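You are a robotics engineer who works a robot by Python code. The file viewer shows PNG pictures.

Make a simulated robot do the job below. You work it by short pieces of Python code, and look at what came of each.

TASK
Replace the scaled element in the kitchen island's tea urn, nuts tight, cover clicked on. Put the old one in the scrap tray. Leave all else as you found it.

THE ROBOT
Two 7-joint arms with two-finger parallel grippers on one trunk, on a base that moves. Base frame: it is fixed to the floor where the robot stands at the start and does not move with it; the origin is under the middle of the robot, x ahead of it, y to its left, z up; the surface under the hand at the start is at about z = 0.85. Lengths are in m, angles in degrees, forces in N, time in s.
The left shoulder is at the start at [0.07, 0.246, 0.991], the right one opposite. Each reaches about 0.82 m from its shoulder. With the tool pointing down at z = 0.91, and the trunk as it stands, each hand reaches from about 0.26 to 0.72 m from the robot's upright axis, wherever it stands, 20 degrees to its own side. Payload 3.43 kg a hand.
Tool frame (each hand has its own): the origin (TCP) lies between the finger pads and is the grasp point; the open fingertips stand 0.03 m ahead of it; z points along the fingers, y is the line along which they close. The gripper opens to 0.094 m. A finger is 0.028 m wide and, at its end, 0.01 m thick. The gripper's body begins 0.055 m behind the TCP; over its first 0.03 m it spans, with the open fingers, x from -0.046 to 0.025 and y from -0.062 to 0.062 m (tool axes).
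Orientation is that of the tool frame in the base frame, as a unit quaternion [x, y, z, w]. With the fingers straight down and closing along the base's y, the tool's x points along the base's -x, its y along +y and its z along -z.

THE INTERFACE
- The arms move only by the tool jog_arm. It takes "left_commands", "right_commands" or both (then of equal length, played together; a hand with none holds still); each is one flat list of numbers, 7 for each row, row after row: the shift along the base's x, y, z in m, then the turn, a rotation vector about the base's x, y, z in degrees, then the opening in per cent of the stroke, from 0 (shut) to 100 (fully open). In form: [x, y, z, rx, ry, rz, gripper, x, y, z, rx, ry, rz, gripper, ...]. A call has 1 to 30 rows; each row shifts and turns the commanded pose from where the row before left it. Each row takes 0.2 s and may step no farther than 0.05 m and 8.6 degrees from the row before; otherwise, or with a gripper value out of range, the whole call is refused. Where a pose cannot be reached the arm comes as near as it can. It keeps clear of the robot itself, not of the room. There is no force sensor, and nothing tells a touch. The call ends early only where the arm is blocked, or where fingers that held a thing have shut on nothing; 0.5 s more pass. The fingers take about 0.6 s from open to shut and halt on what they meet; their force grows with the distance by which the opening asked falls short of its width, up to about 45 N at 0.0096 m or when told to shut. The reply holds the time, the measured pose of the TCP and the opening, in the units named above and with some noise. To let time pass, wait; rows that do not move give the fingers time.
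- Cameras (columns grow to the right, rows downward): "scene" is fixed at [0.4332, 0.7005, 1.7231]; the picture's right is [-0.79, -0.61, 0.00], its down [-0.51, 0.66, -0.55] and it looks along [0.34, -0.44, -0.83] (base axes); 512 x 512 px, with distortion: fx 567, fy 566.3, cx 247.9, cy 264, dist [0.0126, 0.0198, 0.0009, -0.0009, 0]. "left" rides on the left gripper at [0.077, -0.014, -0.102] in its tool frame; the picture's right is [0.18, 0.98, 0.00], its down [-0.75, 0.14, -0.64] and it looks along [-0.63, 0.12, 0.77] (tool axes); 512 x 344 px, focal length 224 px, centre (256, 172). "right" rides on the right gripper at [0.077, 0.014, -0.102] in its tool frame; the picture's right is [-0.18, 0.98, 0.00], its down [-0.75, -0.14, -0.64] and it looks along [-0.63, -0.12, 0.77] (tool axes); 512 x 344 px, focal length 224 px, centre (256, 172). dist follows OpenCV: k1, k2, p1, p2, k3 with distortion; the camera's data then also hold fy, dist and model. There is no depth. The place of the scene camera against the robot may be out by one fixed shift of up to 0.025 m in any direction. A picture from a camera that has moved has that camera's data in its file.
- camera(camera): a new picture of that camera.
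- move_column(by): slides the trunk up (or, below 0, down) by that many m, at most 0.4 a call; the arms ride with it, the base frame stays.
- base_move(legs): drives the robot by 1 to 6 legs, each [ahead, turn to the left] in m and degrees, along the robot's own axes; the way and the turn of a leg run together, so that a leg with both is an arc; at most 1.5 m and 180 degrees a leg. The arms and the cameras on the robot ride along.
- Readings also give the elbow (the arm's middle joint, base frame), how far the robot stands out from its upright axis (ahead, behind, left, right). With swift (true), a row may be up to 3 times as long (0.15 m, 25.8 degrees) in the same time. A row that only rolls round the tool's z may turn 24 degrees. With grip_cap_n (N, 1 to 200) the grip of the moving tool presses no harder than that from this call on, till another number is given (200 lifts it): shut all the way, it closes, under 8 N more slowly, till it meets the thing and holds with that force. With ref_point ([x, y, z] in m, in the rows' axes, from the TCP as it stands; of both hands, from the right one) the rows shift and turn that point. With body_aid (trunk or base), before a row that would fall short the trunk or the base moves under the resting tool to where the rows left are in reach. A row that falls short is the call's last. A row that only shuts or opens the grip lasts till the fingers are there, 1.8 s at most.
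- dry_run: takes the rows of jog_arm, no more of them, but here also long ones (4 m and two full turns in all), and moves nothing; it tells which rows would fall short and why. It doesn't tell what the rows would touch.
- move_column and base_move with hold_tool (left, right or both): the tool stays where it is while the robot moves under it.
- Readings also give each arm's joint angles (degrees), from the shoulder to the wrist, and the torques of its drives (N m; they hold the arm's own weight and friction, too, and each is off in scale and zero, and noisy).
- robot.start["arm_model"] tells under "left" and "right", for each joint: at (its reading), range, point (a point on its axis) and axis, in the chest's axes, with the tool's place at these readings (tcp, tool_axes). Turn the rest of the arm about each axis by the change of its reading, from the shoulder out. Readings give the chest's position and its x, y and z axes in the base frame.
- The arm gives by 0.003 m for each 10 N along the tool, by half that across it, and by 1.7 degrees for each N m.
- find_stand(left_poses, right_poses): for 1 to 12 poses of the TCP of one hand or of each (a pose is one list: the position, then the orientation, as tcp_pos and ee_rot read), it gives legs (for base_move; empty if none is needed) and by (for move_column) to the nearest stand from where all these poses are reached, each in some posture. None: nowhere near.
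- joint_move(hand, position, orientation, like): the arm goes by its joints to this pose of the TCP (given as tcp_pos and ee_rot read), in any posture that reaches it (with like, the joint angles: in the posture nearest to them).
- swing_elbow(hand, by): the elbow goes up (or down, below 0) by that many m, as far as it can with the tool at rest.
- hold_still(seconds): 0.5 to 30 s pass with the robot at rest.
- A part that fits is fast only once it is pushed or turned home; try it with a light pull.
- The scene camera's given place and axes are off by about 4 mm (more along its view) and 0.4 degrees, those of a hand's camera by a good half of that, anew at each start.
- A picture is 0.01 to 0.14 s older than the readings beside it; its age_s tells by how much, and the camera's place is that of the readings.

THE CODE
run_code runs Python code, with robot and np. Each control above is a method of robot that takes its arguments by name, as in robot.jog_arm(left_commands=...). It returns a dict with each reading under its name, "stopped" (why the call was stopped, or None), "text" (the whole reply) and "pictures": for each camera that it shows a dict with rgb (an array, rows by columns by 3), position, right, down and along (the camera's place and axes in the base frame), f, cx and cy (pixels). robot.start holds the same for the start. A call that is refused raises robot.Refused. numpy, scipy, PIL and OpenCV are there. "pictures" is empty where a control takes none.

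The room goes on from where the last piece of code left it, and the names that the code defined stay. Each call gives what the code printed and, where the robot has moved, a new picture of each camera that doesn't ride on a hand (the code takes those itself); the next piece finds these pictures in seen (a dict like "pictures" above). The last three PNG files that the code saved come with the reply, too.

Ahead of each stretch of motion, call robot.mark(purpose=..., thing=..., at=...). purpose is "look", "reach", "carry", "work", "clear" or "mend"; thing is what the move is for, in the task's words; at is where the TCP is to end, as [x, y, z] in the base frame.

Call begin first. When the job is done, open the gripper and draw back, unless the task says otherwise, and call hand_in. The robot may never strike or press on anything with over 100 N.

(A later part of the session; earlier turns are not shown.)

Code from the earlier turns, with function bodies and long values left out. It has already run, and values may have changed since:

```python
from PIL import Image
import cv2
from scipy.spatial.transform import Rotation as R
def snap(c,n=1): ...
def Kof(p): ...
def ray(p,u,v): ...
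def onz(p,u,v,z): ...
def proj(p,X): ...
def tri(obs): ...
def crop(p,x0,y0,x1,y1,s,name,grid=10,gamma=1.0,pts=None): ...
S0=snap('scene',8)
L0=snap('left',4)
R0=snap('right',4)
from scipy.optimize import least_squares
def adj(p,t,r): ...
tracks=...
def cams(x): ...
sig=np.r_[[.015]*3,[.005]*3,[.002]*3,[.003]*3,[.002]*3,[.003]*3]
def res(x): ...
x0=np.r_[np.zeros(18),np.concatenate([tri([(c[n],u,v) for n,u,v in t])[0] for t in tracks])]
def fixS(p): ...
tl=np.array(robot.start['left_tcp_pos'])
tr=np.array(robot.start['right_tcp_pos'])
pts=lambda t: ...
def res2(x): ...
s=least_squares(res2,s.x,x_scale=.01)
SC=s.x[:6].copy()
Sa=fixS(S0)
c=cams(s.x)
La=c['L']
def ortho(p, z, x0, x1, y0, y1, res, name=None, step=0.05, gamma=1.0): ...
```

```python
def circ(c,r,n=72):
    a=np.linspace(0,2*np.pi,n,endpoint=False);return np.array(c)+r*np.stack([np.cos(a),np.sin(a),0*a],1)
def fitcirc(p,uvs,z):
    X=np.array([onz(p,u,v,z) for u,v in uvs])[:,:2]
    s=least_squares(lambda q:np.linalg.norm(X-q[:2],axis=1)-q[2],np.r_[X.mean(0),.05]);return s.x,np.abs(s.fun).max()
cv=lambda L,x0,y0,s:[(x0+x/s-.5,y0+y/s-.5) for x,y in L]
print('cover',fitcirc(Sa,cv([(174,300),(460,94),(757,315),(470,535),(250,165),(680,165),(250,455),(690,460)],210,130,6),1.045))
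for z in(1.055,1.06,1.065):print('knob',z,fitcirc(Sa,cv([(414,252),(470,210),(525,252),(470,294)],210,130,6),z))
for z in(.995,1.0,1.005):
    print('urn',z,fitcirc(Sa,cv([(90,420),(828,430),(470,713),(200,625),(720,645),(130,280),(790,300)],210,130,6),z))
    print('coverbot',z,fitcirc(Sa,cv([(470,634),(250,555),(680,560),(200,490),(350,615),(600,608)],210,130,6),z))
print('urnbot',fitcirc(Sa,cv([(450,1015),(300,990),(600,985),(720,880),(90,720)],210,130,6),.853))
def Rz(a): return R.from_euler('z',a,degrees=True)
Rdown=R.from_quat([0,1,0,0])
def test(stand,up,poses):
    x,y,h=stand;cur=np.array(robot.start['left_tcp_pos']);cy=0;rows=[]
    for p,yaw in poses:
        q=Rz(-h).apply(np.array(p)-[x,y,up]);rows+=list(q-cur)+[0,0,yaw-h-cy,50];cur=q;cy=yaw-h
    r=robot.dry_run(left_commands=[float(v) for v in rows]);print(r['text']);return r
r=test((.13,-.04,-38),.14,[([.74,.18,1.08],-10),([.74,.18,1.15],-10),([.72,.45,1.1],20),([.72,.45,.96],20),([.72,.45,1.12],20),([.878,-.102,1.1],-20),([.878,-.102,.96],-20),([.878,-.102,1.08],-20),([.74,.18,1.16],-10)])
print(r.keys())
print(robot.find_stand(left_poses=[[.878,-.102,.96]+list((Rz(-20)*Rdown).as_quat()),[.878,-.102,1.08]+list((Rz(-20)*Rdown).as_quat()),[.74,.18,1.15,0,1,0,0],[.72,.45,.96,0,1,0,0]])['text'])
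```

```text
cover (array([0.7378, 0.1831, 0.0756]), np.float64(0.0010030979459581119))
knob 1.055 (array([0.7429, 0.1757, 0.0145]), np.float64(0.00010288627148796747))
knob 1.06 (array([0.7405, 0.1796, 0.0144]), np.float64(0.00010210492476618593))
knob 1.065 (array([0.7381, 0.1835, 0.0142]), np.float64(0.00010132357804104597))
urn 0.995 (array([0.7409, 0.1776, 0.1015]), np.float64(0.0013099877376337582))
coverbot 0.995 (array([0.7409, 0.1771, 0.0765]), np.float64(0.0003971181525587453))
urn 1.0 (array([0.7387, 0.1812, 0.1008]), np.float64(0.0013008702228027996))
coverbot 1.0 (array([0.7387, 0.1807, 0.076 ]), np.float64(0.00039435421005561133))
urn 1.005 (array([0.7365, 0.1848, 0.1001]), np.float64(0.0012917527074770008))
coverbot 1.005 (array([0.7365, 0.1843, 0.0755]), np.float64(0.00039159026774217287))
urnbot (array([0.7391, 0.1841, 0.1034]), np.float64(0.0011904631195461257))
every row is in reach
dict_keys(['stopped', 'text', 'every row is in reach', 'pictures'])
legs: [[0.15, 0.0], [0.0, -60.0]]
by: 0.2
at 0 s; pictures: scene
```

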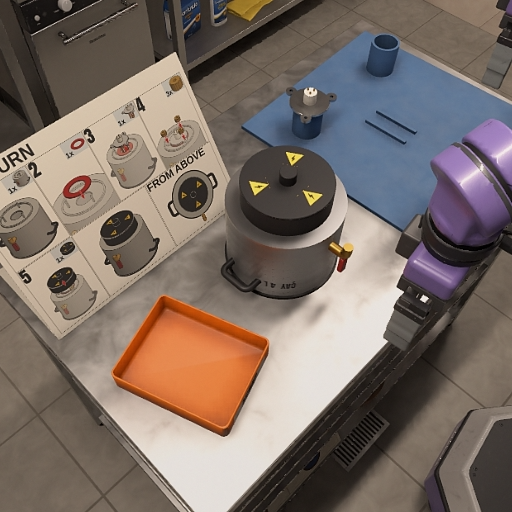

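```python
def show(r,keys=('stopped','time','left_tcp_pos','left_ee_rot','left_opening','left_joint angles','left_joint torques')):
    print({k.replace('left_',''):r.get(k) for k in keys})
robot.mark(purpose='reach',thing='tea urn cover',at=[.738,.183,1.078])
r=robot.base_move(legs=[[0.138,-38]]);print(r['text'])
L1=snap('left',4)
r=robot.move_column(by=0.14,hold_tool='left');print(r['text'])
L2=snap('left',8);R2=snap('right',2)
crop(L2,0,0,512,344,2,'a.png',50)
```

```text
time: 2.4
left_tcp_pos: [0.6859, -0.0789, 1.1742]
left_ee_rot: [0.335, 0.942, 0.001, 0.0]
left_opening: 0.0941
left_joint angles: [169.3, -4.8, -20.1, 70.0, 53.2, -126.7, 27.5]
left_joint torques: [7.7, -1.18, -1.58, -4.29, -0.2, 0.1, -0.06]
left_elbow: [0.3886, 0.0401, 1.2685]
right_tcp_pos: [0.4677, -0.5132, 1.1654]
right_ee_rot: [0.333, 0.943, 0.001, 0.0]
right_opening: 0.0938
right_joint angles: [141.1, -4.2, 18.5, 28.5, 51.4, -148.4, 74.0]
right_joint torques: [16.16, 2.3, -0.23, -7.06, -0.07, -0.08, -0.17]
right_elbow: [0.1993, -0.384, 1.1971]
trunk travel left (down, up): [-0.571, 0.269]
robot x, y, heading: [0.1266, -0.043, -39.1]
stands out: [0.617, 0.272, 0.387, 0.309]
chest position: [0.1248, -0.0416, 0.9902]
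chest axes: [[0.7776, -0.6287, 0.0003], [0.6287, 0.7776, -0.0006], [0.0002, 0.0007, 1.0]]
time: 5.0
left_tcp_pos: [0.6861, -0.0803, 1.1739]
left_ee_rot: [0.335, 0.942, 0.001, 0.0]
left_opening: 0.0941
left_joint angles: [168.1, -13.8, -24.2, 96.6, 45.9, -93.9, 2.6]
left_joint torques: [7.87, -0.83, -3.12, -4.56, -0.2, 0.06, -0.05]
left_elbow: [0.3614, 0.0051, 1.4013]
right_tcp_pos: [0.468, -0.5157, 1.3033]
right_ee_rot: [0.332, 0.943, 0.001, 0.0]
right_opening: 0.0938
right_joint angles: [141.1, -4.3, 18.2, 28.7, 51.4, -148.1, 73.6]
right_joint torques: [17.34, 2.44, -0.39, -6.42, -0.12, 0.04, -0.19]
right_elbow: [0.1999, -0.386, 1.337]
trunk travel left (down, up): [-0.711, 0.129]
robot x, y, heading: [0.1266, -0.043, -39.1]
stands out: [0.618, 0.272, 0.387, 0.309]
chest position: [0.1247, -0.044, 1.1312]
chest axes: [[0.7775, -0.6289, -0.0001], [0.6289, 0.7775, -0.0001], [0.0002, 0.0, 1.0]]
at 5 s; pictures: scene, a.png
```

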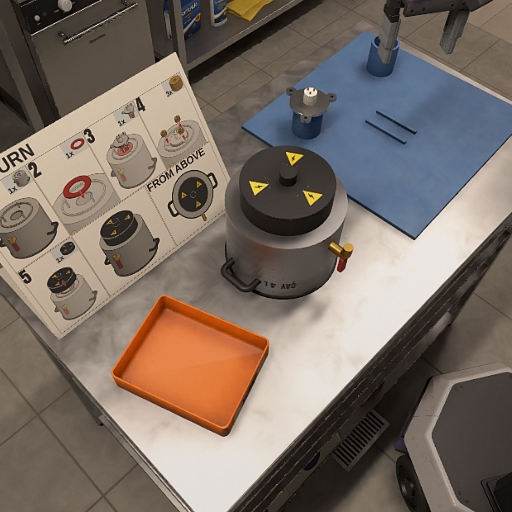

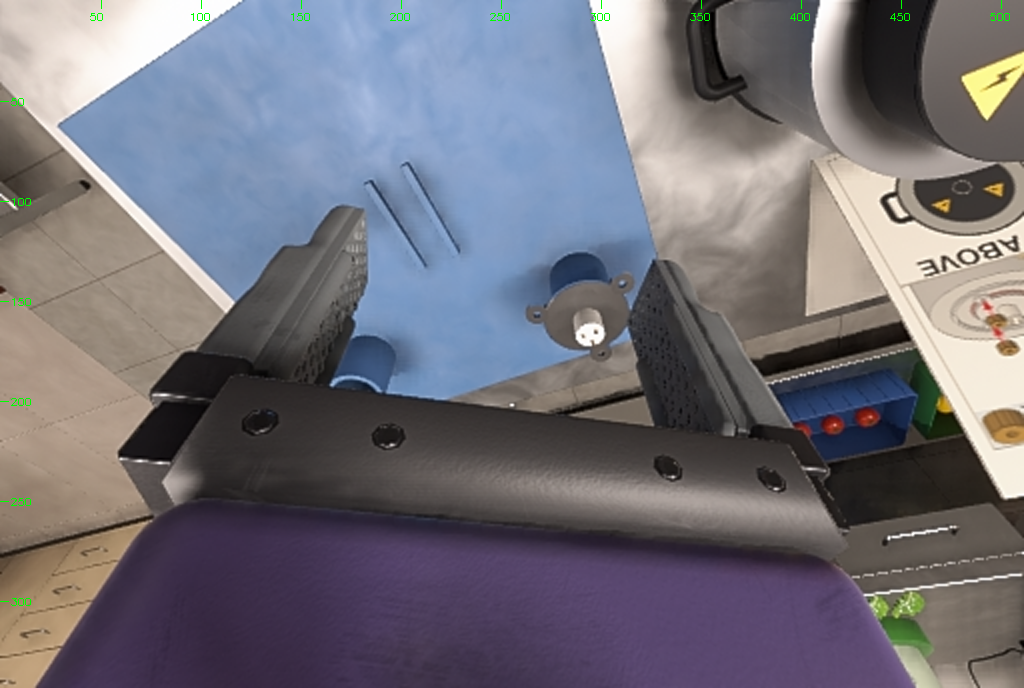

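```python
from scipy.ndimage import gaussian_filter1d
def rd(n=1):
    rs=[robot.camera(camera='left') for i in range(n)]
    pos=np.mean([r['left_tcp_pos'] for r in rs],0);rot=R.from_quat([r['left_ee_rot'] for r in rs]).mean()
    return pos,rot,rs
def ypr(q):
    rr=q if isinstance(q,R) else R.from_quat(q)
    return (rr*Rdown.inv()).as_euler('zyx',degrees=True)
pos,rot,_=rd(6);print(pos,ypr(rot))
C=np.r_[pos,ypr(rot)[0],100.]   # commanded x,y,z,yaw,grip
def st(r):
    e=ypr(r['left_ee_rot'])
    print('t',r['time'],'stop',r['stopped'],'cmd',C.round(4),'pos',r['left_tcp_pos'],'ypr',e.round(1),'open',r['left_opening'],'\n   q',r['left_joint angles'],'tau',r['left_joint torques'])
def plan(wps,v=.04,w=8.,blend=.012,ramp=True):
    W=np.array([C]+[np.array(x,float) for x in wps])
    d=np.diff(W,axis=0);c=np.maximum(np.maximum(np.linalg.norm(d[:,:3],axis=1)/v,np.abs(d[:,3])/w),1e-3)
    s=np.r_[0,np.cumsum(c)];T=s[-1];N=2001;ss=np.linspace(0,T,N)
    D=np.stack([np.interp(ss,s,W[:,k]) for k in range(5)],1)
    if len(W)>2 and blend>0:
        sg=blend/v/T*N;E=np.r_[2*D[0]-D[:0:-1],D,2*D[-1]-D[-2::-1]]
        D=gaussian_filter1d(E,sg,axis=0)[N-1:2*N-1]
    if ramp and T>1:
        n=int(np.ceil(T+1));wt=np.ones(n);wt[0]=.55;wt[-1]=.45
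    else: n=int(np.ceil(T));wt=np.ones(n)
    t=np.r_[0,np.cumsum(wt)]/wt.sum()*T
    return np.stack([np.interp(t,ss,D[:,k]) for k in range(5)],1)
def rows(Q):
    o=[]
    for a,b in zip(Q[:-1],Q[1:]):
        d=b-a;o+=[d[0],d[1],d[2],0,0,d[3],min(100,max(0,b[4]))]
    return [float(x) for x in o]
def go(*wps,v=.04,w=8.,blend=.012,dry=False,quiet=False,ramp=True,**kw):
    global C
    Q=plan(wps,v,w,blend,ramp)
    if dry:
        if len(Q)>31:Q=Q[np.linspace(0,len(Q)-1,31).round().astype(int)]
        print(robot.dry_run(left_commands=rows(Q))['text']);return
    for i in range(0,len(Q)-1,30):
        q=Q[i:i+31];r=robot.jog_arm(left_commands=rows(q),**kw);C=q[-1].copy()
        if r['stopped']: print(r['text']);raise RuntimeError('stopped')
    if not quiet: st(r)
    return r
def grip(g,quiet=False,**kw):
    r=robot.jog_arm(left_commands=[0,0,0,0,0,0,float(g)],**kw);C[4]=g
    if not quiet or r['stopped']: st(r)
    return r
go([.735,.183,1.135,-10,70],dry=True)
robot.mark(purpose='reach',thing='tea urn cover',at=[.738,.183,1.078])
r=go([.735,.183,1.135,-10,70]);print(r['text'],r['pictures'].keys())
L3=snap('left',8);S3=snap('scene',4)
crop(L3,100,0,420,240,4,'a.png',20,.7,np.r_[proj(L3,circ([.738,.183,1.065],.0142)),proj(L3,circ([.738,.183,1.045],.0756))])
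```

```text
Traceback (most recent call last):
  File "code9", line 10, in <module>
    pos,rot,_=rd(6);print(pos,ypr(rot))
              ~~^^^
  File "code9", line 5, in rd
    pos=np.mean([r['left_tcp_pos'] for r in rs],0);rot=R.from_quat([r['left_ee_rot'] for r in rs]).mean()
                 ~^^^^^^^^^^^^^^^^
KeyError: 'left_tcp_pos'
at 5 s; pictures: none, as the robot has not moved
```

```python
print(L2['read']);
for i in range(4):
    q=robot.camera(camera='left');p=q['pictures']['left'];print(q['text'],p['position'],p['along'])
print(r['left_tcp_pos'],r['left_ee_rot'])
```

```text
{'stopped': None, 'taken': ''}
taken [ 0.618  -0.0433  1.276 ] [ 0.5642 -0.306  -0.7669]
taken [ 0.618  -0.0433  1.276 ] [ 0.5642 -0.306  -0.7669]
taken [ 0.618  -0.0433  1.276 ] [ 0.5642 -0.306  -0.7669]
taken [ 0.618  -0.0433  1.276 ] [ 0.5642 -0.306  -0.7669]
[0.6861, -0.0803, 1.1739] [0.335, 0.942, 0.001, 0.0]
at 5 s; pictures: none, as the robot has not moved
```

```python
def ypr(q):
    rr=q if isinstance(q,R) else R.from_quat(q)
    return (rr*Rdown.inv()).as_euler('zyx',degrees=True)
C=np.r_[r['left_tcp_pos'],ypr(r['left_ee_rot'])[0],100.]   # commanded x,y,z,yaw,grip
LOG=[]
def st(r):
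    e=ypr(r['left_ee_rot'])
    print('t',r['time'],'stop',r['stopped'],'cmd',C.round(4),'pos',r['left_tcp_pos'],'ypr',e.round(1),'open',r['left_opening'],'\n   q',r['left_joint angles'],'tau',r['left_joint torques'])
def plan(wps,v=.04,w=8.,blend=.012,ramp=True):
    W=np.array([C]+[np.array(x,float) for x in wps])
    d=np.diff(W,axis=0);c=np.maximum(np.maximum(np.linalg.norm(d[:,:3],axis=1)/v,np.abs(d[:,3])/w),1e-3)
    s=np.r_[0,np.cumsum(c)];T=s[-1];N=2001;ss=np.linspace(0,T,N)
    D=np.stack([np.interp(ss,s,W[:,k]) for k in range(5)],1)
    if len(W)>2 and blend>0:
        sg=min(blend/v/T*N,N/5);E=np.r_[2*D[0]-D[:0:-1],D,2*D[-1]-D[-2::-1]]
        D=gaussian_filter1d(E,sg,axis=0)[N-1:2*N-1]
    if ramp and T>1:
        n=int(np.ceil(T+1));wt=np.ones(n);wt[0]=.55;wt[-1]=.45
    else: n=int(np.ceil(T));wt=np.ones(n)
    t=np.r_[0,np.cumsum(wt)]/wt.sum()*T
    return np.stack([np.interp(t,ss,D[:,k]) for k in range(5)],1)
def rows(Q):
    o=[]
    for a,b in zip(Q[:-1],Q[1:]):
        d=b-a;o+=[d[0],d[1],d[2],0,0,d[3],min(100,max(0,b[4]))]
    return [float(x) for x in o]
def go(*wps,v=.04,w=8.,blend=.012,dry=False,quiet=False,ramp=True,**kw):
    global C,last
    Q=plan(wps,v,w,blend,ramp)
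    if dry:
        if len(Q)>31:Q=Q[np.linspace(0,len(Q)-1,31).round().astype(int)]
        print(robot.dry_run(left_commands=rows(Q))['text']);return
    for i in range(0,len(Q)-1,30):
        q=Q[i:i+31];r=robot.jog_arm(left_commands=rows(q),**kw);C=q[-1].copy();last=r;LOG.append((C.copy(),{k:v for k,v in r.items() if k!='pictures'}))
        if r['stopped']: print(r['text']);raise RuntimeError('stopped')
    if not quiet: st(r)
    return r
def grip(g,quiet=False,**kw):
    global last
    r=robot.jog_arm(left_commands=[0,0,0,0,0,0,float(g)],**kw);C[4]=g;last=r;LOG.append((C.copy(),{k:v for k,v in r.items() if k!='pictures'}))
    if not quiet or r['stopped']: st(r)
    return r
go([.735,.183,1.135,-10,70],dry=True)
robot.mark(purpose='reach',thing='tea urn cover',at=[.738,.183,1.078])
r=go([.735,.183,1.135,-10,70]);print(r['text'],r['pictures'].keys())
L3=snap('left',8);S3=snap('scene',4)
crop(L3,100,0,420,240,4,'a.png',20,.7,np.r_[proj(L3,circ([.738,.183,1.065],.0142)),proj(L3,circ([.738,.183,1.045],.0756))])
```

```text
every row is in reach
t 7.2 stop None cmd [  0.735   0.183   1.135 -10.     70.   ] pos [0.7356, 0.1833, 1.1351] ypr [-9.9 -0.3 -0.3] open 0.0676 
   q [157.2, -2.3, -63.2, 98.8, 48.0, -87.4, -13.1] tau [6.17, -7.63, -3.92, -4.3, -0.22, 0.1, -0.02]
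time: 7.2
left_tcp_pos: [0.7356, 0.1833, 1.1351]
left_ee_rot: [0.086, 0.996, -0.002, 0.003]
left_opening: 0.0676
left_joint angles: [157.2, -2.3, -63.2, 98.8, 48.0, -87.4, -13.1]
left_joint torques: [6.17, -7.63, -3.92, -4.3, -0.22, 0.1, -0.02]
left_elbow: [0.4398, 0.0382, 1.3925]
right_tcp_pos: [0.4682, -0.5154, 1.3048]
right_ee_rot: [0.334, 0.942, -0.001, 0.0]
right_opening: 0.0938
right_joint angles: [141.2, -4.2, 18.2, 28.7, 51.6, -148.2, 73.8]
right_joint torques: [16.77, 2.49, -0.21, -6.68, -0.08, -0.03, -0.17]
right_elbow: [0.2057, -0.3807, 1.3375]
left joints allow a turn about the tool's z of: [170.0, -190.0]
trunk travel left (down, up): [-0.711, 0.129]
robot x, y, heading: [0.1264, -0.0428, -39.1]
stands out: [0.617, 0.272, 0.621, 0.309]
chest position: [0.1244, -0.0441, 1.1311]
chest axes: [[0.7774, -0.629, -0.0003], [0.629, 0.7774, 0.0002], [0.0001, -0.0003, 1.0]] dict_keys([])
at 7 s; pictures: scene, a.png
```

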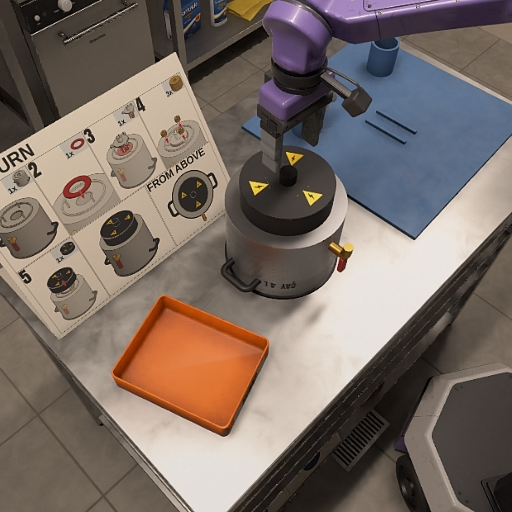

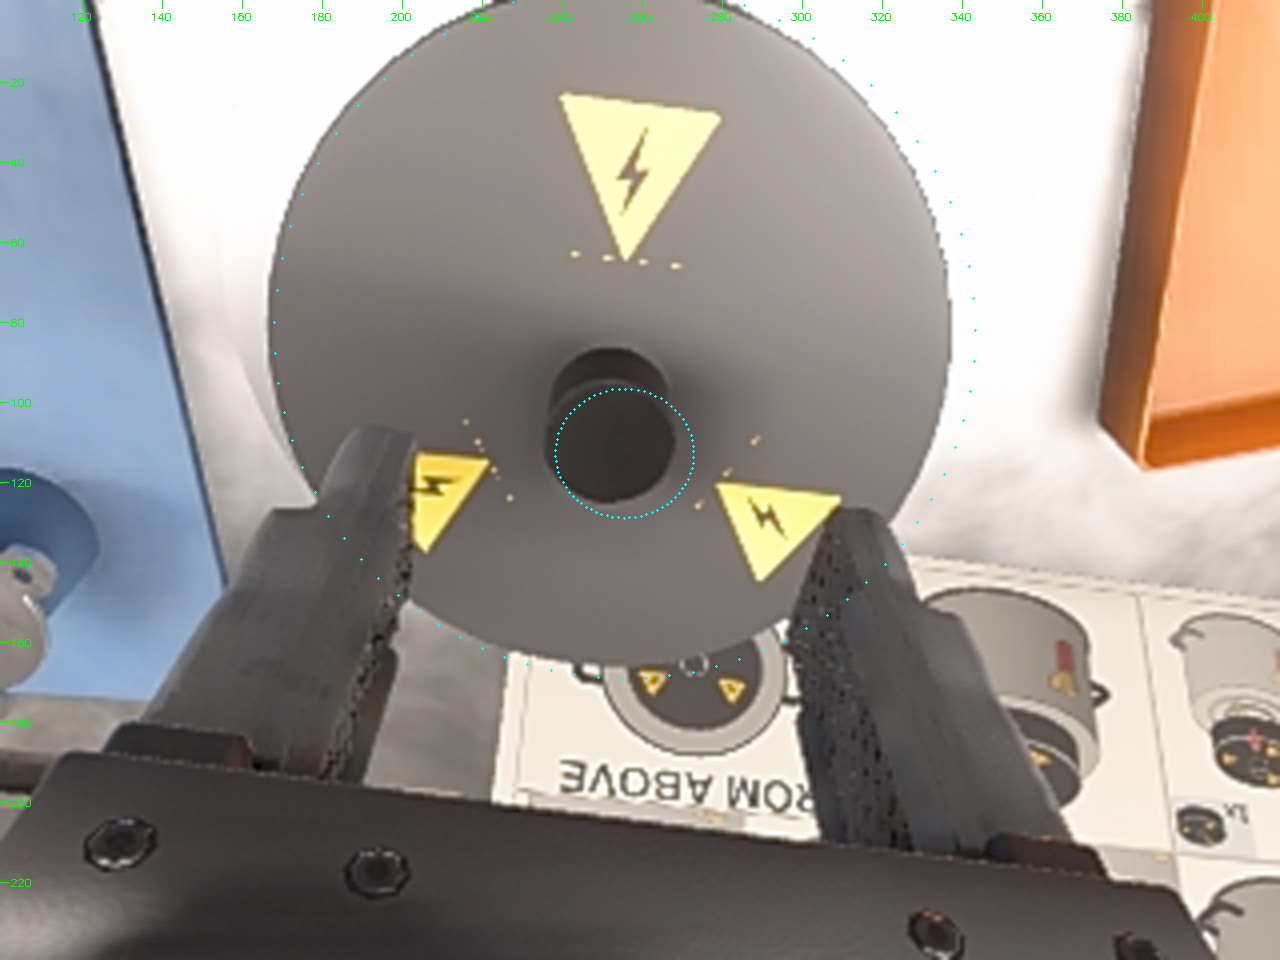

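```python
crop(L2,170,60,340,200,7,'a.png',10)
crop(L2,400,0,512,100,8,'b.png',10)
crop(S3,230,20,512,250,4,'c.png',20)
```

```text
at 7 s; pictures: a.png, b.png, c.png
```

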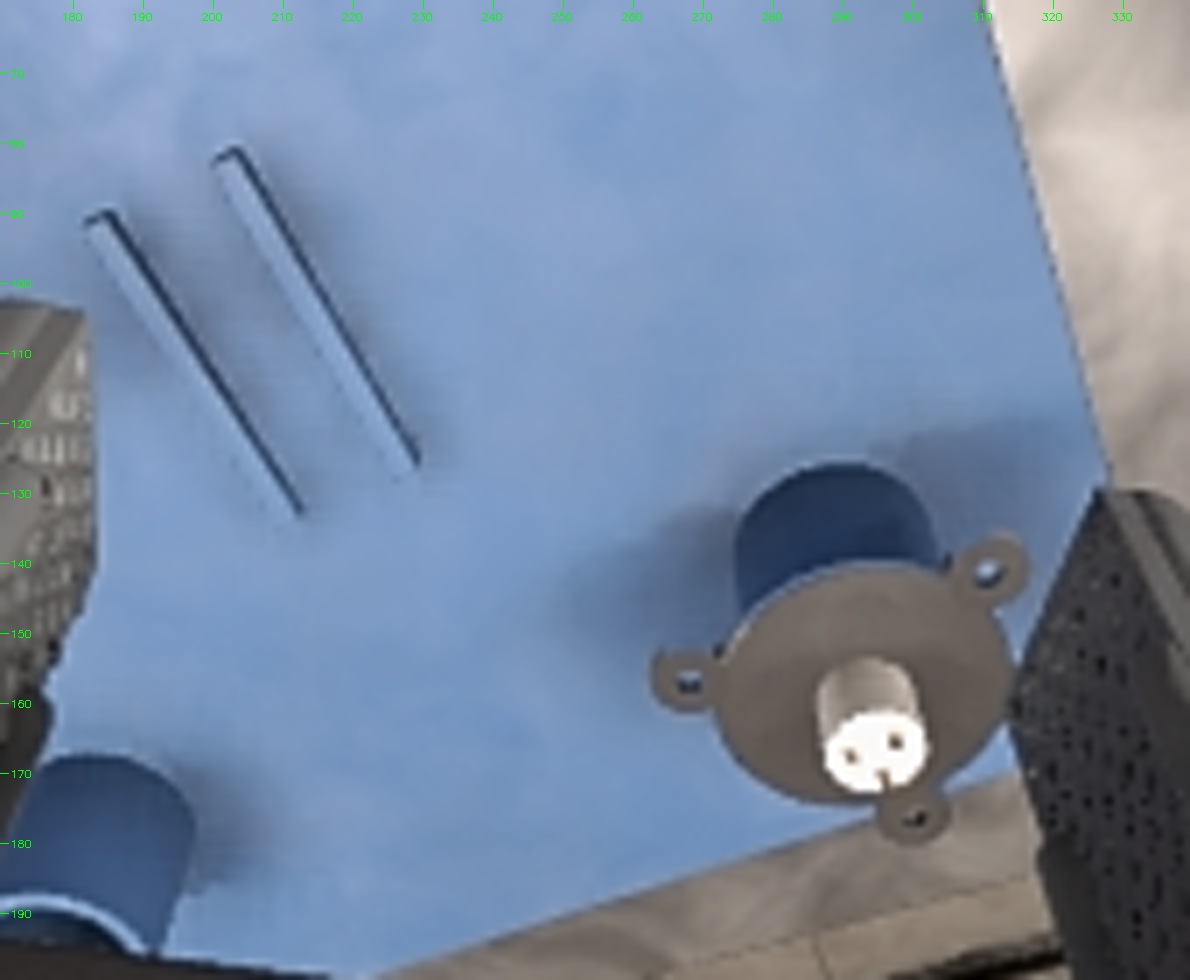

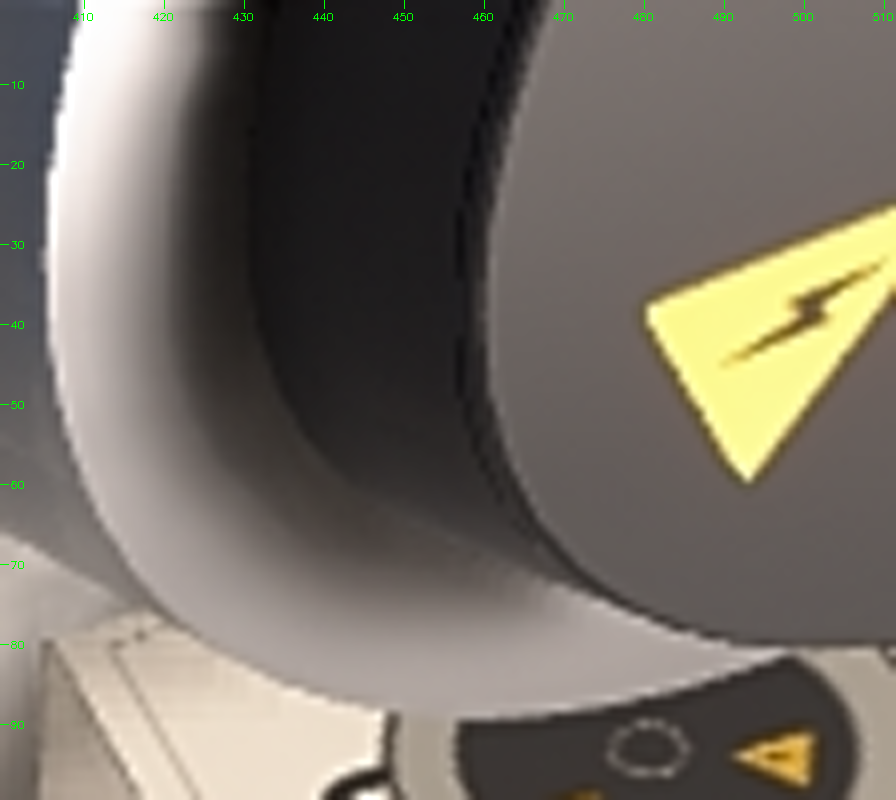

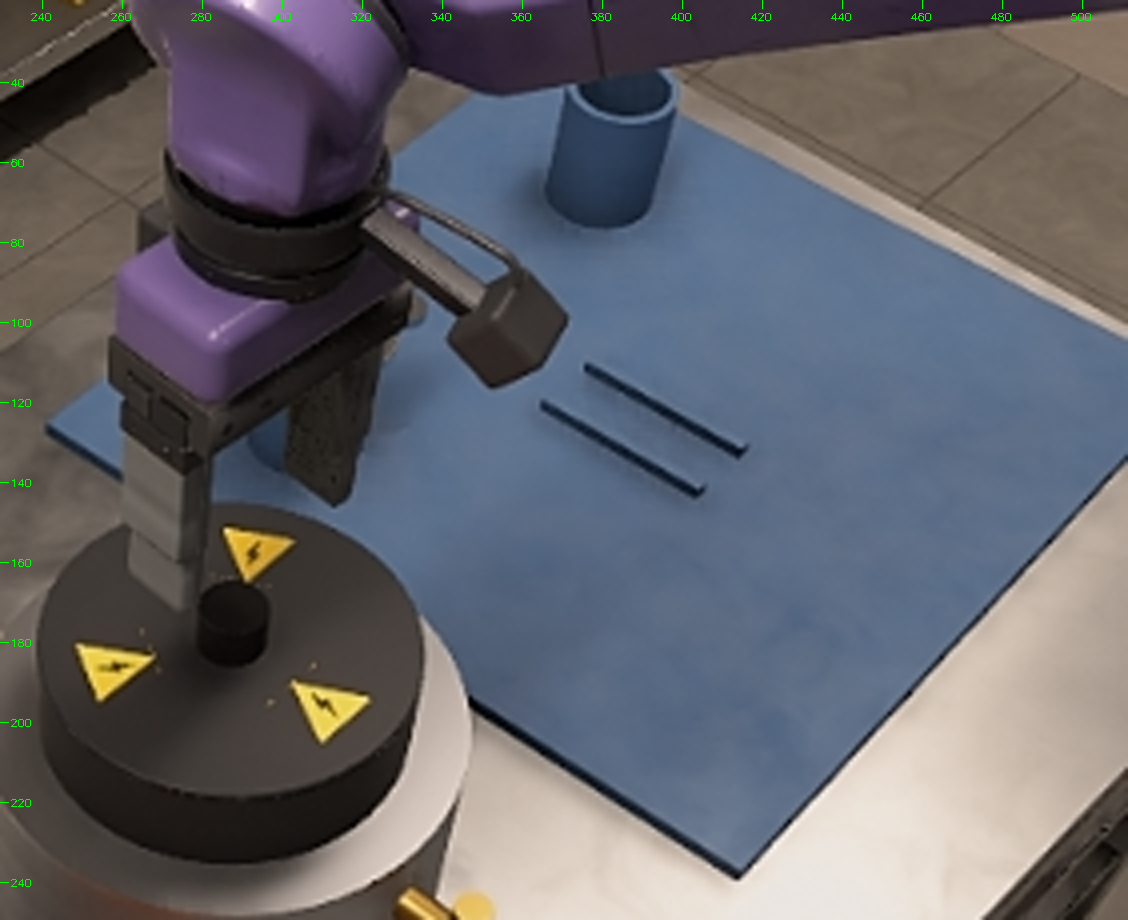

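```python
V={'S':S0,'R0':R0,'L0':L0,'L2':L2,'L3':L3}
def px(x,y,x0,y0,s): return (x0+x/s-.5,y0+y/s-.5)
sb=lambda x,y:px(x,y,210,130,6); sc_=lambda x,y:px(x,y,270,20,6)
l3=lambda x,y:px(x,y,100,0,4); l2=lambda x,y:px(x,y,170,60,7); l2b=lambda x,y:px(x,y,400,0,8)
TR={
'matNL':{'R0':(358.8,18.3),'L0':(72.7,69),'S':px(738,873,230,20,4)},
'r1n':{'R0':(247.5,122.5),'S':(404.5,140.7),'L2':l2(225,158)},
'r2n':{'R0':(227.7,124.5),'S':(415.3,130.7),'L2':l2(94,222)},
'eN':{'S':sc_(214,586),'L0':(63.5,207.3),'R0':(324,196.5),'L2':l2(989,571)},
'eR':{'S':sc_(371,460),'L0':(21.8,201.7),'R0':(284.3,200),'L2':l2(689,682)},
'eF':{'S':sc_(126,423),'L0':(51.5,224),'L2':l2(914,816)},
'plug':{'S':sc_(244,432),'L0':(37.7,220),'L2':l2(876,751)},
'A0':{'S':sb(491,215),'R0':(504,184),'L3':l3(492,459)},
'A1':{'S':sb(566,151),'R0':(477.5,185),'L2':l2b(642,307)},
'A2':{'S':sb(454,129),'R0':(479,199.7),'L2':l2b(748,486),'L3':l3(426,554)},
'B0':{'S':sb(356,324),'L3':l3(716,483)},'B1':{'S':sb(232,305),'L3':l3(759,583)},'B2':{'S':sb(270,395),'L3':l3(844,497)},
'C0':{'S':sb(556,360),'L3':l3(626,262)},'C1':{'S':sb(603,457),'L3':l3(722,115)},'C2':{'S':sb(679,386),'L3':l3(559,93)},
'knob':{'S':sb(470,252),'L3':l3(610,441)},
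}
def camadj(p,t,r,dt=0,dr=None):
    q=dict(p);M=np.stack([p['right'],p['down'],p['along']],1)
    q['position']=np.array(p['position'])+M@t+dt;M2=M@R.from_rotvec(r).as_matrix()
    if dr is not None: M2=R.from_rotvec(dr).as_matrix()@M2
    q['right'],q['down'],q['along']=M2.T;return q
def pj(p,X):
    D=np.asarray(X)-p['position'];cz=D@p['along'];a=D@p['right']/cz;b=D@p['down']/cz
    if 'dist' in p:
        k1,k2,p1,p2,k3=p['dist'];r2=a*a+b*b;f=1+k1*r2+k2*r2*r2
        a,b=a*f+2*p1*a*b+p2*(r2+2*a*a),b*f+p1*(r2+2*b*b)+2*p2*a*b
    return np.stack([p['f']*a+p['cx'],p.get('fy',p['f'])*b+p['cy']],-1)
CAL={}
def BA(extra=None):
    global CAL,PT,VA
    vn=[v for v in V if v!='S'];tn=list(TR)
    sg=np.r_[[.013]*3,[.005]*3,[.0018]*3,[.0035]*3,[.0018]*3,[.0035]*3,np.tile(np.r_[[.0004]*3,[.0012]*3],len(vn))];n0=len(sg)
    def cs(x):
        o={'S':camadj(V['S'],x[:3],x[3:6])}
        for i,v in enumerate(vn):
            k=6 if v[0]=='L' else 12;o[v]=camadj(V[v],x[k:k+3],x[k+3:k+6],x[18+6*i:21+6*i],x[21+6*i:24+6*i])
        return o
    def f(x):
        c=cs(x);o=[x[:n0]/sg];Pn={t:x[n0+3*i:n0+3*i+3] for i,t in enumerate(tn)}
        for t in tn:
            for v,uv in TR[t].items(): o.append((pj(c[v],Pn[t])-uv)/(.6 if v[0]=='R' else .35))
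        o.append((pj(c['S'],tl+[0,.057,-.03])-[393.7,344])/1.5);o.append((pj(c['S'],tr+[0,.057,-.03])-[489.5,85])/1.2)
        if extra: o.append(np.ravel(extra(c,Pn,x)))
        return np.concatenate(o)
    x0=np.r_[np.zeros(n0),np.concatenate([tri([(V[v] if v!='S' else Sa,*uv) for v,uv in TR[t].items()])[0] for t in tn])]
    s=least_squares(f,x0,x_scale=.003,loss='soft_l1',f_scale=2);sd=np.sqrt(np.diag(np.linalg.inv(s.jac.T@s.jac)))
    print('cost',s.cost,len(s.fun)-len(x0));print(s.x[:18].reshape(3,6));print(sd[:18].reshape(3,6))
    CAL={'S':s.x[:6],'L':s.x[6:12],'R':s.x[12:18]};VA=cs(s.x);PT={t:s.x[n0+3*i:n0+3*i+3] for i,t in enumerate(tn)}
    for t in tn: print(t,PT[t],max(np.linalg.norm(pj(VA[v],PT[t])-uv) for v,uv in TR[t].items()).round(2))
def fx(p):
    k='S' if 'dist' in p else 'L';return camadj(p,CAL[k][:3],CAL[k][3:])
BA()
print(fitcirc(VA['L3'],[l3(268,330),l3(951,320),l3(600,664),l3(410,600),l3(300,470),l3(350,100),l3(850,95),l3(915,480)],PT['C0'][2]))
print(fitcirc(VA['L3'],[l3(545,440),l3(675,440),l3(610,502),l3(610,379)],PT['knob'][2]))
```

```text
cost 17.369756217564735 47
[[ 0.0117  0.0051  0.0109 -0.0056  0.0021 -0.0014]
 [ 0.      0.0011 -0.0023  0.0014  0.0011  0.0027]
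 [ 0.     -0.0013  0.0025  0.0005 -0.0022 -0.0028]]
[[0.0026 0.0026 0.0035 0.0031 0.0031 0.0025]
 [0.0012 0.0013 0.0014 0.0026 0.002  0.002 ]
 [0.0014 0.0014 0.0015 0.0029 0.0031 0.0026]]
matNL [0.5556 0.0091 0.8532] 0.44
r1n [ 0.6894 -0.192   0.8647] 0.17
r2n [ 0.686  -0.2321  0.8648] 0.35
eN [ 0.8557 -0.0582  0.9315] 0.6
eR [ 0.849  -0.1417  0.933 ] 0.35
eF [ 0.9238 -0.1056  0.9339] 0.29
plug [ 0.8755 -0.1014  0.9582] 0.3
A0 [0.7499 0.1524 1.0434] 0.22
A1 [0.7479 0.1204 1.0422] 0.33
A2 [0.7762 0.133  1.043 ] 0.95
B0 [0.7555 0.2054 1.0435] 0.14
B1 [0.7851 0.2189 1.042 ] 0.2
B2 [0.7596 0.237  1.0421] 0.26
C0 [0.7068 0.1834 1.0429] 0.51
C1 [0.6812 0.2012 1.0408] 0.21
C2 [0.6779 0.1708 1.0421] 0.09
knob [0.7377 0.1802 1.0601] 0.39
(array([0.7372, 0.1799, 0.0749]), np.float64(0.0006058926101668027))
(array([0.7381, 0.1803, 0.0138]), np.float64(3.0043150903132435e-05))
at 7 s; pictures: none, as the robot has not moved
```

```python
robot.mark(purpose='reach',thing='tea urn cover',at=[.7372,.180,1.0755])
go([.7372,.180,1.10,-10,55],[.7372,.180,1.0755,-10,50],v=.025)
L4=snap('left',6)
grip(0)
L5=snap('left',6);S5=snap('scene',4)
robot.mark(purpose='work',thing='tea urn cover',at=[.7372,.180,1.0905])
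go([.7372,.180,1.0905,-10,0],v=.005)
L6=snap('left',6);S6=snap('scene',4)
def side(ps,box,s,name,gamma=1.):
    x0,y0,x1,y1=box
    im=np.concatenate([cv2.resize(p['rgb'][y0:y1,x0:x1],None,fx=s,fy=s,interpolation=cv2.INTER_CUBIC) for p in ps],1)
    Image.fromarray((255*(im/255.)**gamma).astype(np.uint8)).save(name)
side([L4,L5,L6],(130,20,390,230),2,'a.png',.7)
side([S5,S6],(210,100,370,310),4,'b.png',.7)
```

```text
t 8.6 stop None cmd [  0.7372   0.18     1.0755 -10.      50.    ] pos [0.736, 0.1783, 1.076] ypr [-9.9  0.  -0. ] open 0.0484 
   q [153.8, -0.5, -60.4, 104.3, 46.9, -76.3, -18.5] tau [6.63, -6.77, -3.57, -3.87, -0.14, 0.09, -0.03]
t 9.6 stop None cmd [  0.7372   0.18     1.0755 -10.       0.    ] pos [0.7361, 0.1787, 1.076] ypr [-9.9  0.  -0. ] open 0.0268 
   q [153.8, -0.6, -60.4, 104.3, 46.9, -76.4, -18.4] tau [7.19, -8.34, -3.45, -4.07, 0.13, 0.0, -0.05]
t 11.2 stop None cmd [  0.7372   0.18     1.0905 -10.       0.    ] pos [0.7364, 0.1793, 1.0918] ypr [-9.9  0.  -0. ] open 0.0272 
   q [154.1, -1.4, -61.5, 102.8, 48.0, -79.7, -17.2] tau [6.76, -7.92, -3.39, -4.27, 0.1, -0.02, -0.02]
at 11 s; pictures: scene, a.png, b.png
```

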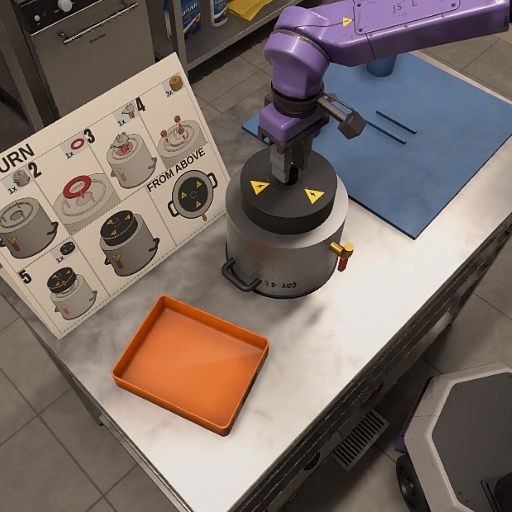

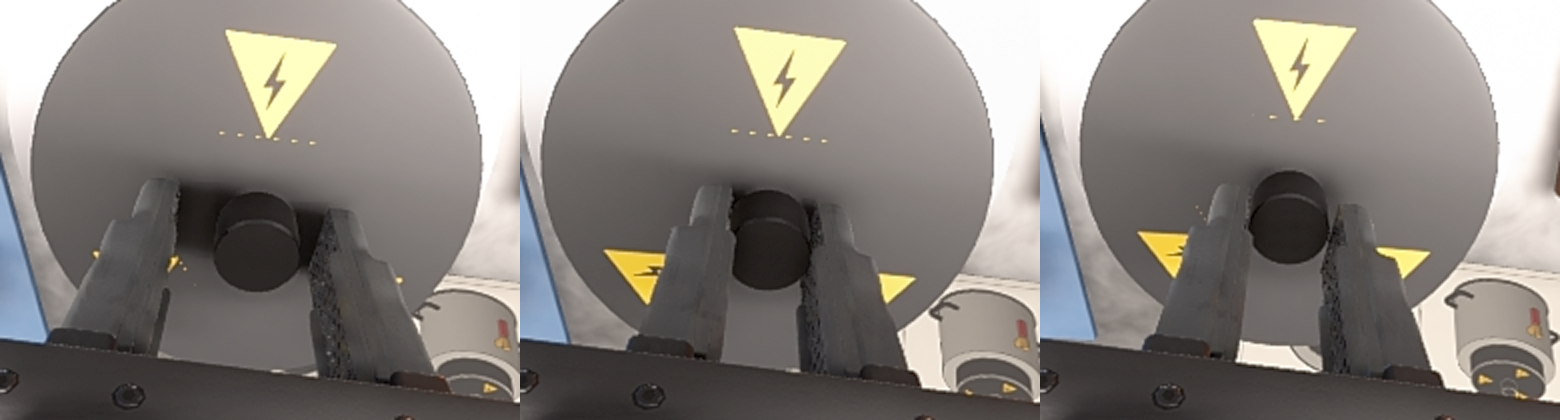

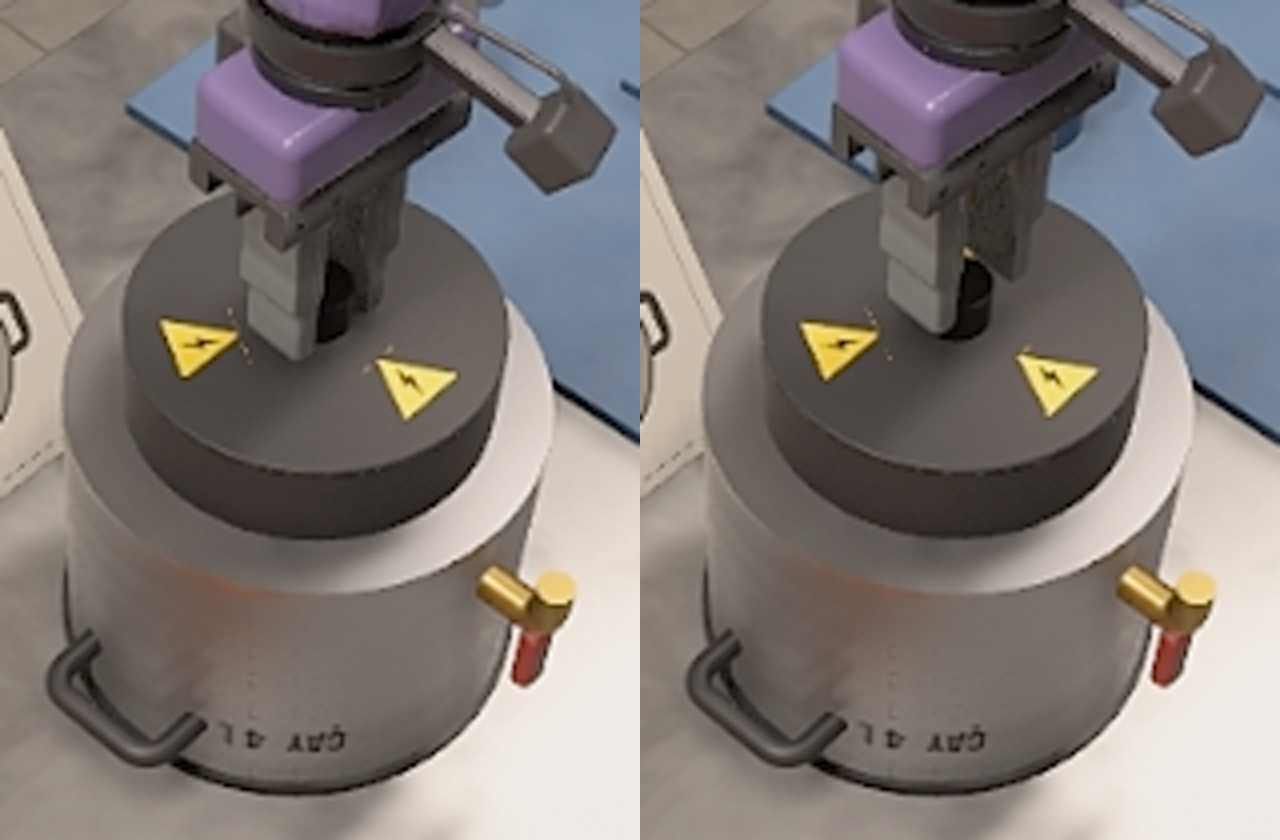

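```python
S6b=snap('scene',8);L6b=snap('left',8)
def ycent(p,box):
    x0,y0,x1,y1=box;im=p['rgb'][y0:y1,x0:x1].astype(float);w=np.clip(im[...,1]-100,0,100)
    yy,xx=np.mgrid[y0:y1,x0:x1];return np.array([(w*xx).sum(),(w*yy).sum()])/w.sum()
for p in (S0,S3,S5,S6,S6b):
    print([ycent(p,b).round(2) for b in[(245,176,270,199),(301,185,326,208),(338,238,358,255)]])
side([S3,S5,S6b],(220,140,360,305),4,'a.png',.6)
side([L5,L6b],(200,90,320,200),6,'b.png',.5)
print(last['text'])
```

```text
[array([256.93, 186.5 ]), array([311.7 , 196.56]), array([349.29, 244.7 ])]
[array([256.78, 186.45]), array([311.72, 196.57]), array([349.31, 244.77])]
[array([257.76, 185.52]), array([313.03, 195.76]), array([349.56, 244.6 ])]
[array([257.98, 185.74]), array([313.39, 194.73]), array([349.56, 244.6 ])]
[array([257.98, 185.74]), array([313.39, 194.73]), array([349.56, 244.6 ])]
time: 11.2
left_tcp_pos: [0.7364, 0.1793, 1.0918]
left_ee_rot: [0.086, 0.996, 0.0, 0.0]
left_opening: 0.0272
left_joint angles: [154.1, -1.4, -61.5, 102.8, 48.0, -79.7, -17.2]
left_joint torques: [6.76, -7.92, -3.39, -4.27, 0.1, -0.02, -0.02]
left_elbow: [0.4533, 0.0351, 1.3853]
right_tcp_pos: [0.4665, -0.5138, 1.304]
right_ee_rot: [0.334, 0.942, -0.001, 0.0]
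right_opening: 0.0938
right_joint angles: [141.3, -4.2, 18.2, 28.8, 51.4, -148.0, 73.6]
right_joint torques: [16.76, 2.65, -0.31, -6.73, -0.13, 0.05, -0.2]
right_elbow: [0.2002, -0.3822, 1.3372]
left joints allow a turn about the tool's z of: [170.0, -200.0]
trunk travel left (down, up): [-0.711, 0.129]
robot x, y, heading: [0.1264, -0.0428, -39.1]
stands out: [0.617, 0.272, 0.619, 0.309]
chest position: [0.1248, -0.0426, 1.1315]
chest axes: [[0.7775, -0.6289, 0.0001], [0.6289, 0.7775, -0.0003], [0.0001, 0.0003, 1.0]]
at 11 s; pictures: a.png, b.png
```

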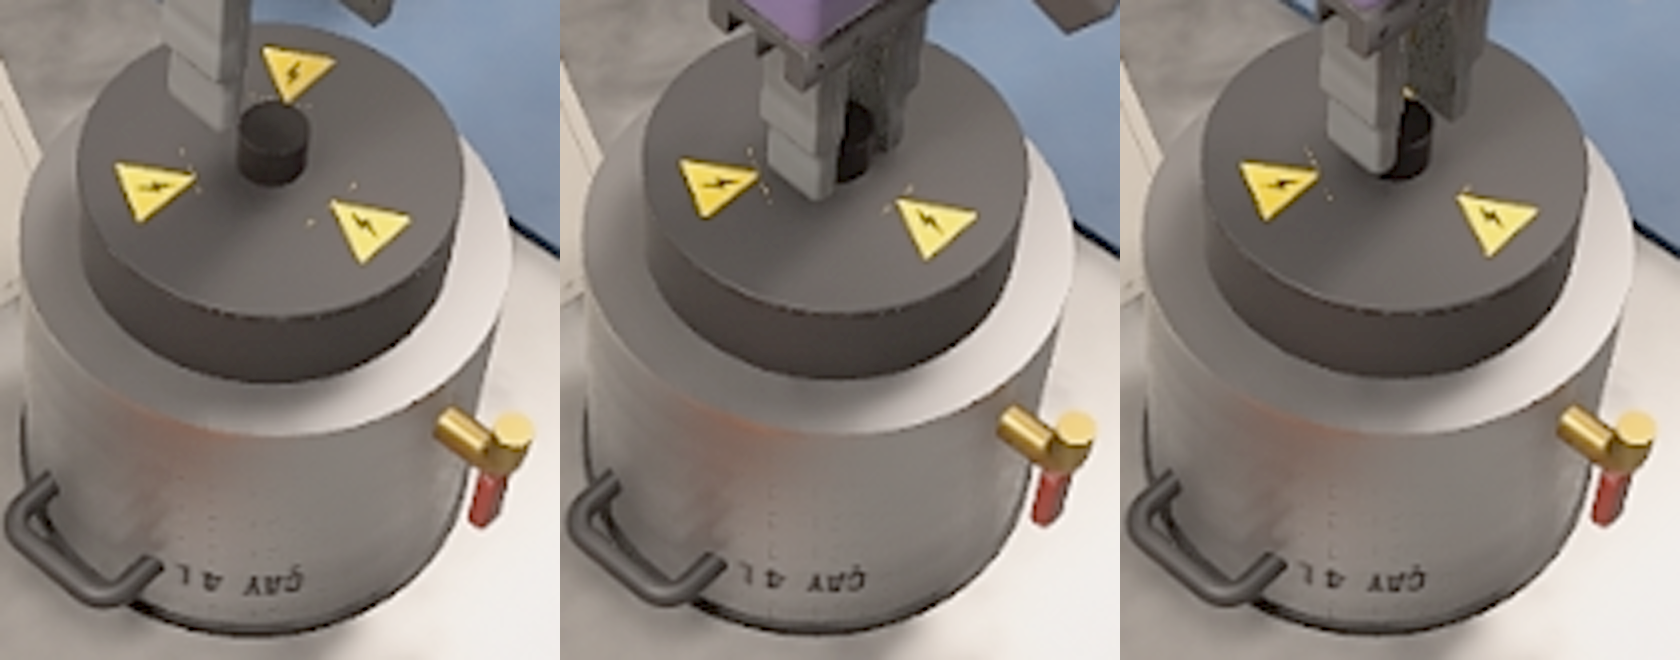

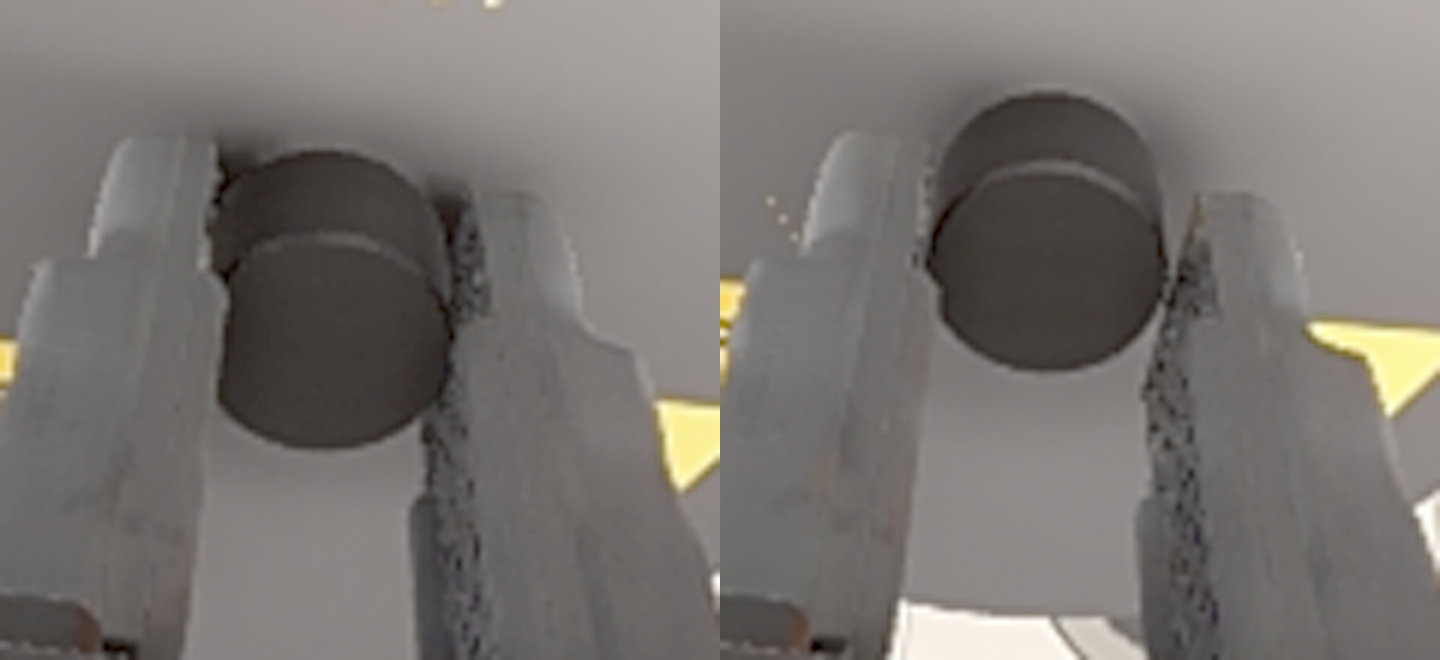

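```python
from scipy.ndimage import map_coordinates
def edges(p,uv,nrm,L=4,ch=None,sign=0):
    im=p['rgb'].astype(float);t=np.arange(-L,L+.01,.25)
    P_=uv[:,None,:]+t[None,:,None]*nrm[:,None,:]
    if ch is None: chs=[im[...,k] for k in range(3)]
    else: chs=[im@np.array(ch,float)]
    g=np.stack([gaussian_filter1d(map_coordinates(c,[P_[...,1],P_[...,0]],order=1,mode='nearest'),2,axis=1,order=1) for c in chs],-1)*4
    m=np.linalg.norm(g,axis=-1) if sign==0 else np.maximum(sign*g.sum(-1),0)
    k=np.clip(m.argmax(1),1,len(t)-2);i=np.arange(len(k));a,b,c=m[i,k-1],m[i,k],m[i,k+1]
    off=t[k]+.25*np.clip((a-c)/(2*(a-2*b+c)-1e-9),-1,1)
    return uv+off[:,None]*nrm,b,off
def ringedges(p,X,L=4,ch=None,sign=0,thr=8,mask=None):
    uv=pj(p,X);tg=np.roll(uv,-1,0)-np.roll(uv,1,0);n=np.stack([tg[:,1],-tg[:,0]],1);n/=np.linalg.norm(n,axis=1)[:,None]
    if ((uv-uv.mean(0))*n).sum()<0:n=-n
    e,m,off=edges(p,uv,n,L,ch,sign);H,W=p['rgb'].shape[:2]
    ok=(m>thr)&(np.abs(off)<L-.5)&(e[:,0]>2)&(e[:,1]>2)&(e[:,0]<W-3)&(e[:,1]<H-3)
    if mask is not None: ok&=mask(e)
    return e[ok]
def fitring(ps,c,r,free='xyz',L=(5,2.5,1.5),n=120,**kw):
    q=np.r_[c,r].astype(float);idx=['xyzr'.index(k) for k in free]
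    for l in L:
        E=[ringedges(p,circ(q[:3],q[3],n),l,**kw) for p in ps]
        O=np.concatenate([[ray(p,*u)[0] for u in e] for p,e in zip(ps,E) if len(e)]);D=np.concatenate([[ray(p,*u)[1] for u in e] for p,e in zip(ps,E) if len(e)])
        F=np.concatenate([[p['f']]*len(e) for p,e in zip(ps,E)])
        def f(x):
            w=q.copy();w[idx]=x;t=(w[2]-O[:,2])/D[:,2];X=O+D*t[:,None]
            return (np.linalg.norm(X[:,:2]-w[:2],axis=1)-w[3])/t*F
        s=least_squares(f,q[idx],loss='cauchy',f_scale=.4,x_scale=.001);q[idx]=s.x
    return q,len(s.fun),float(np.median(np.abs(s.fun)).round(2))
for p in (L3,L4,L5,L6b):
    p=fx(p);print(p['position'],fitring([p],[.7372,.1795,1.042],.075),fitring([p],[.7375,.1795,1.06],.014))
for p in (S0,S5,S6b):
    p=fx(p);print(fitring([p],[.7372,.1795,1.042],.075,'xy'),fitring([p],[.7372,.1795,1.0],.1,'xy',L=(3,2)),fitring([p],[.7372,.1795,1.0],.075,'xy',L=(3,2),mask=lambda e:e[:,1]>205))
def tricorn(p):
    im=p['rgb'].astype(np.float32);m=cv2.resize(im[...,1]-im[...,2],None,fx=8,fy=8,interpolation=cv2.INTER_CUBIC)>35
    cs,_=cv2.findContours(m.astype(np.uint8),cv2.RETR_EXTERNAL,cv2.CHAIN_APPROX_NONE)
    cs=[c for c in cs if 220*8<c[:,0,0].mean()<300*8 and c[:,0,1].mean()<100*8];c=max(cs,key=cv2.contourArea)
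    return (cv2.minEnclosingTriangle(c.astype(np.float32))[1].reshape(3,2)+.5)/8-.5
for p in (L3,L4,L5,L6b):
    T=tricorn(p);T=T[np.argsort(T[:,0])];print(np.array([onz(fx(p),*u,1.042)[:2] for u in T]).ravel())
```

```text
[0.6549 0.1826 1.2391] (array([0.7365, 0.1803, 1.0435, 0.075 ]), 96, 0.13) (array([0.7379, 0.1801, 1.0596, 0.014 ]), 112, 0.12)
[0.6585 0.1792 1.1813] (array([0.7381, 0.1818, 1.044 , 0.075 ]), 90, 0.13) (array([0.7393, 0.1818, 1.0616, 0.014 ]), 104, 0.13)
[0.6588 0.1795 1.1814] (array([0.7375, 0.1794, 1.0439, 0.075 ]), 93, 0.14) (array([0.739 , 0.1794, 1.0613, 0.014 ]), 76, 0.18)
[0.6593 0.1784 1.1964] (array([0.7376, 0.1783, 1.0438, 0.075 ]), 89, 0.1) (array([0.7388, 0.1781, 1.0612, 0.014 ]), 108, 0.11)
(array([0.7374, 0.1808, 1.042 , 0.075 ]), 118, 0.5) (array([0.7368, 0.1822, 1.    , 0.1   ]), 93, 0.16) (array([0.7363, 0.1829, 1.    , 0.075 ]), 53, 0.11)
(array([0.7371, 0.1798, 1.042 , 0.075 ]), 104, 0.37) (array([0.7365, 0.1807, 1.    , 0.1   ]), 86, 0.16) (array([0.7358, 0.1804, 1.    , 0.075 ]), 52, 0.12)
(array([0.7379, 0.1794, 1.042 , 0.075 ]), 104, 0.36) (array([0.7365, 0.1808, 1.    , 0.1   ]), 84, 0.16) (array([0.7364, 0.18  , 1.    , 0.075 ]), 52, 0.12)
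[0.6769 0.17   0.708  0.1832 0.6802 0.2023]
[0.6789 0.1715 0.7099 0.1848 0.682  0.2038]
[0.6783 0.1691 0.7092 0.1823 0.6816 0.2014]
[0.6786 0.166  0.7094 0.1801 0.6809 0.1984]
at 11 s; pictures: none, as the robot has not moved
```

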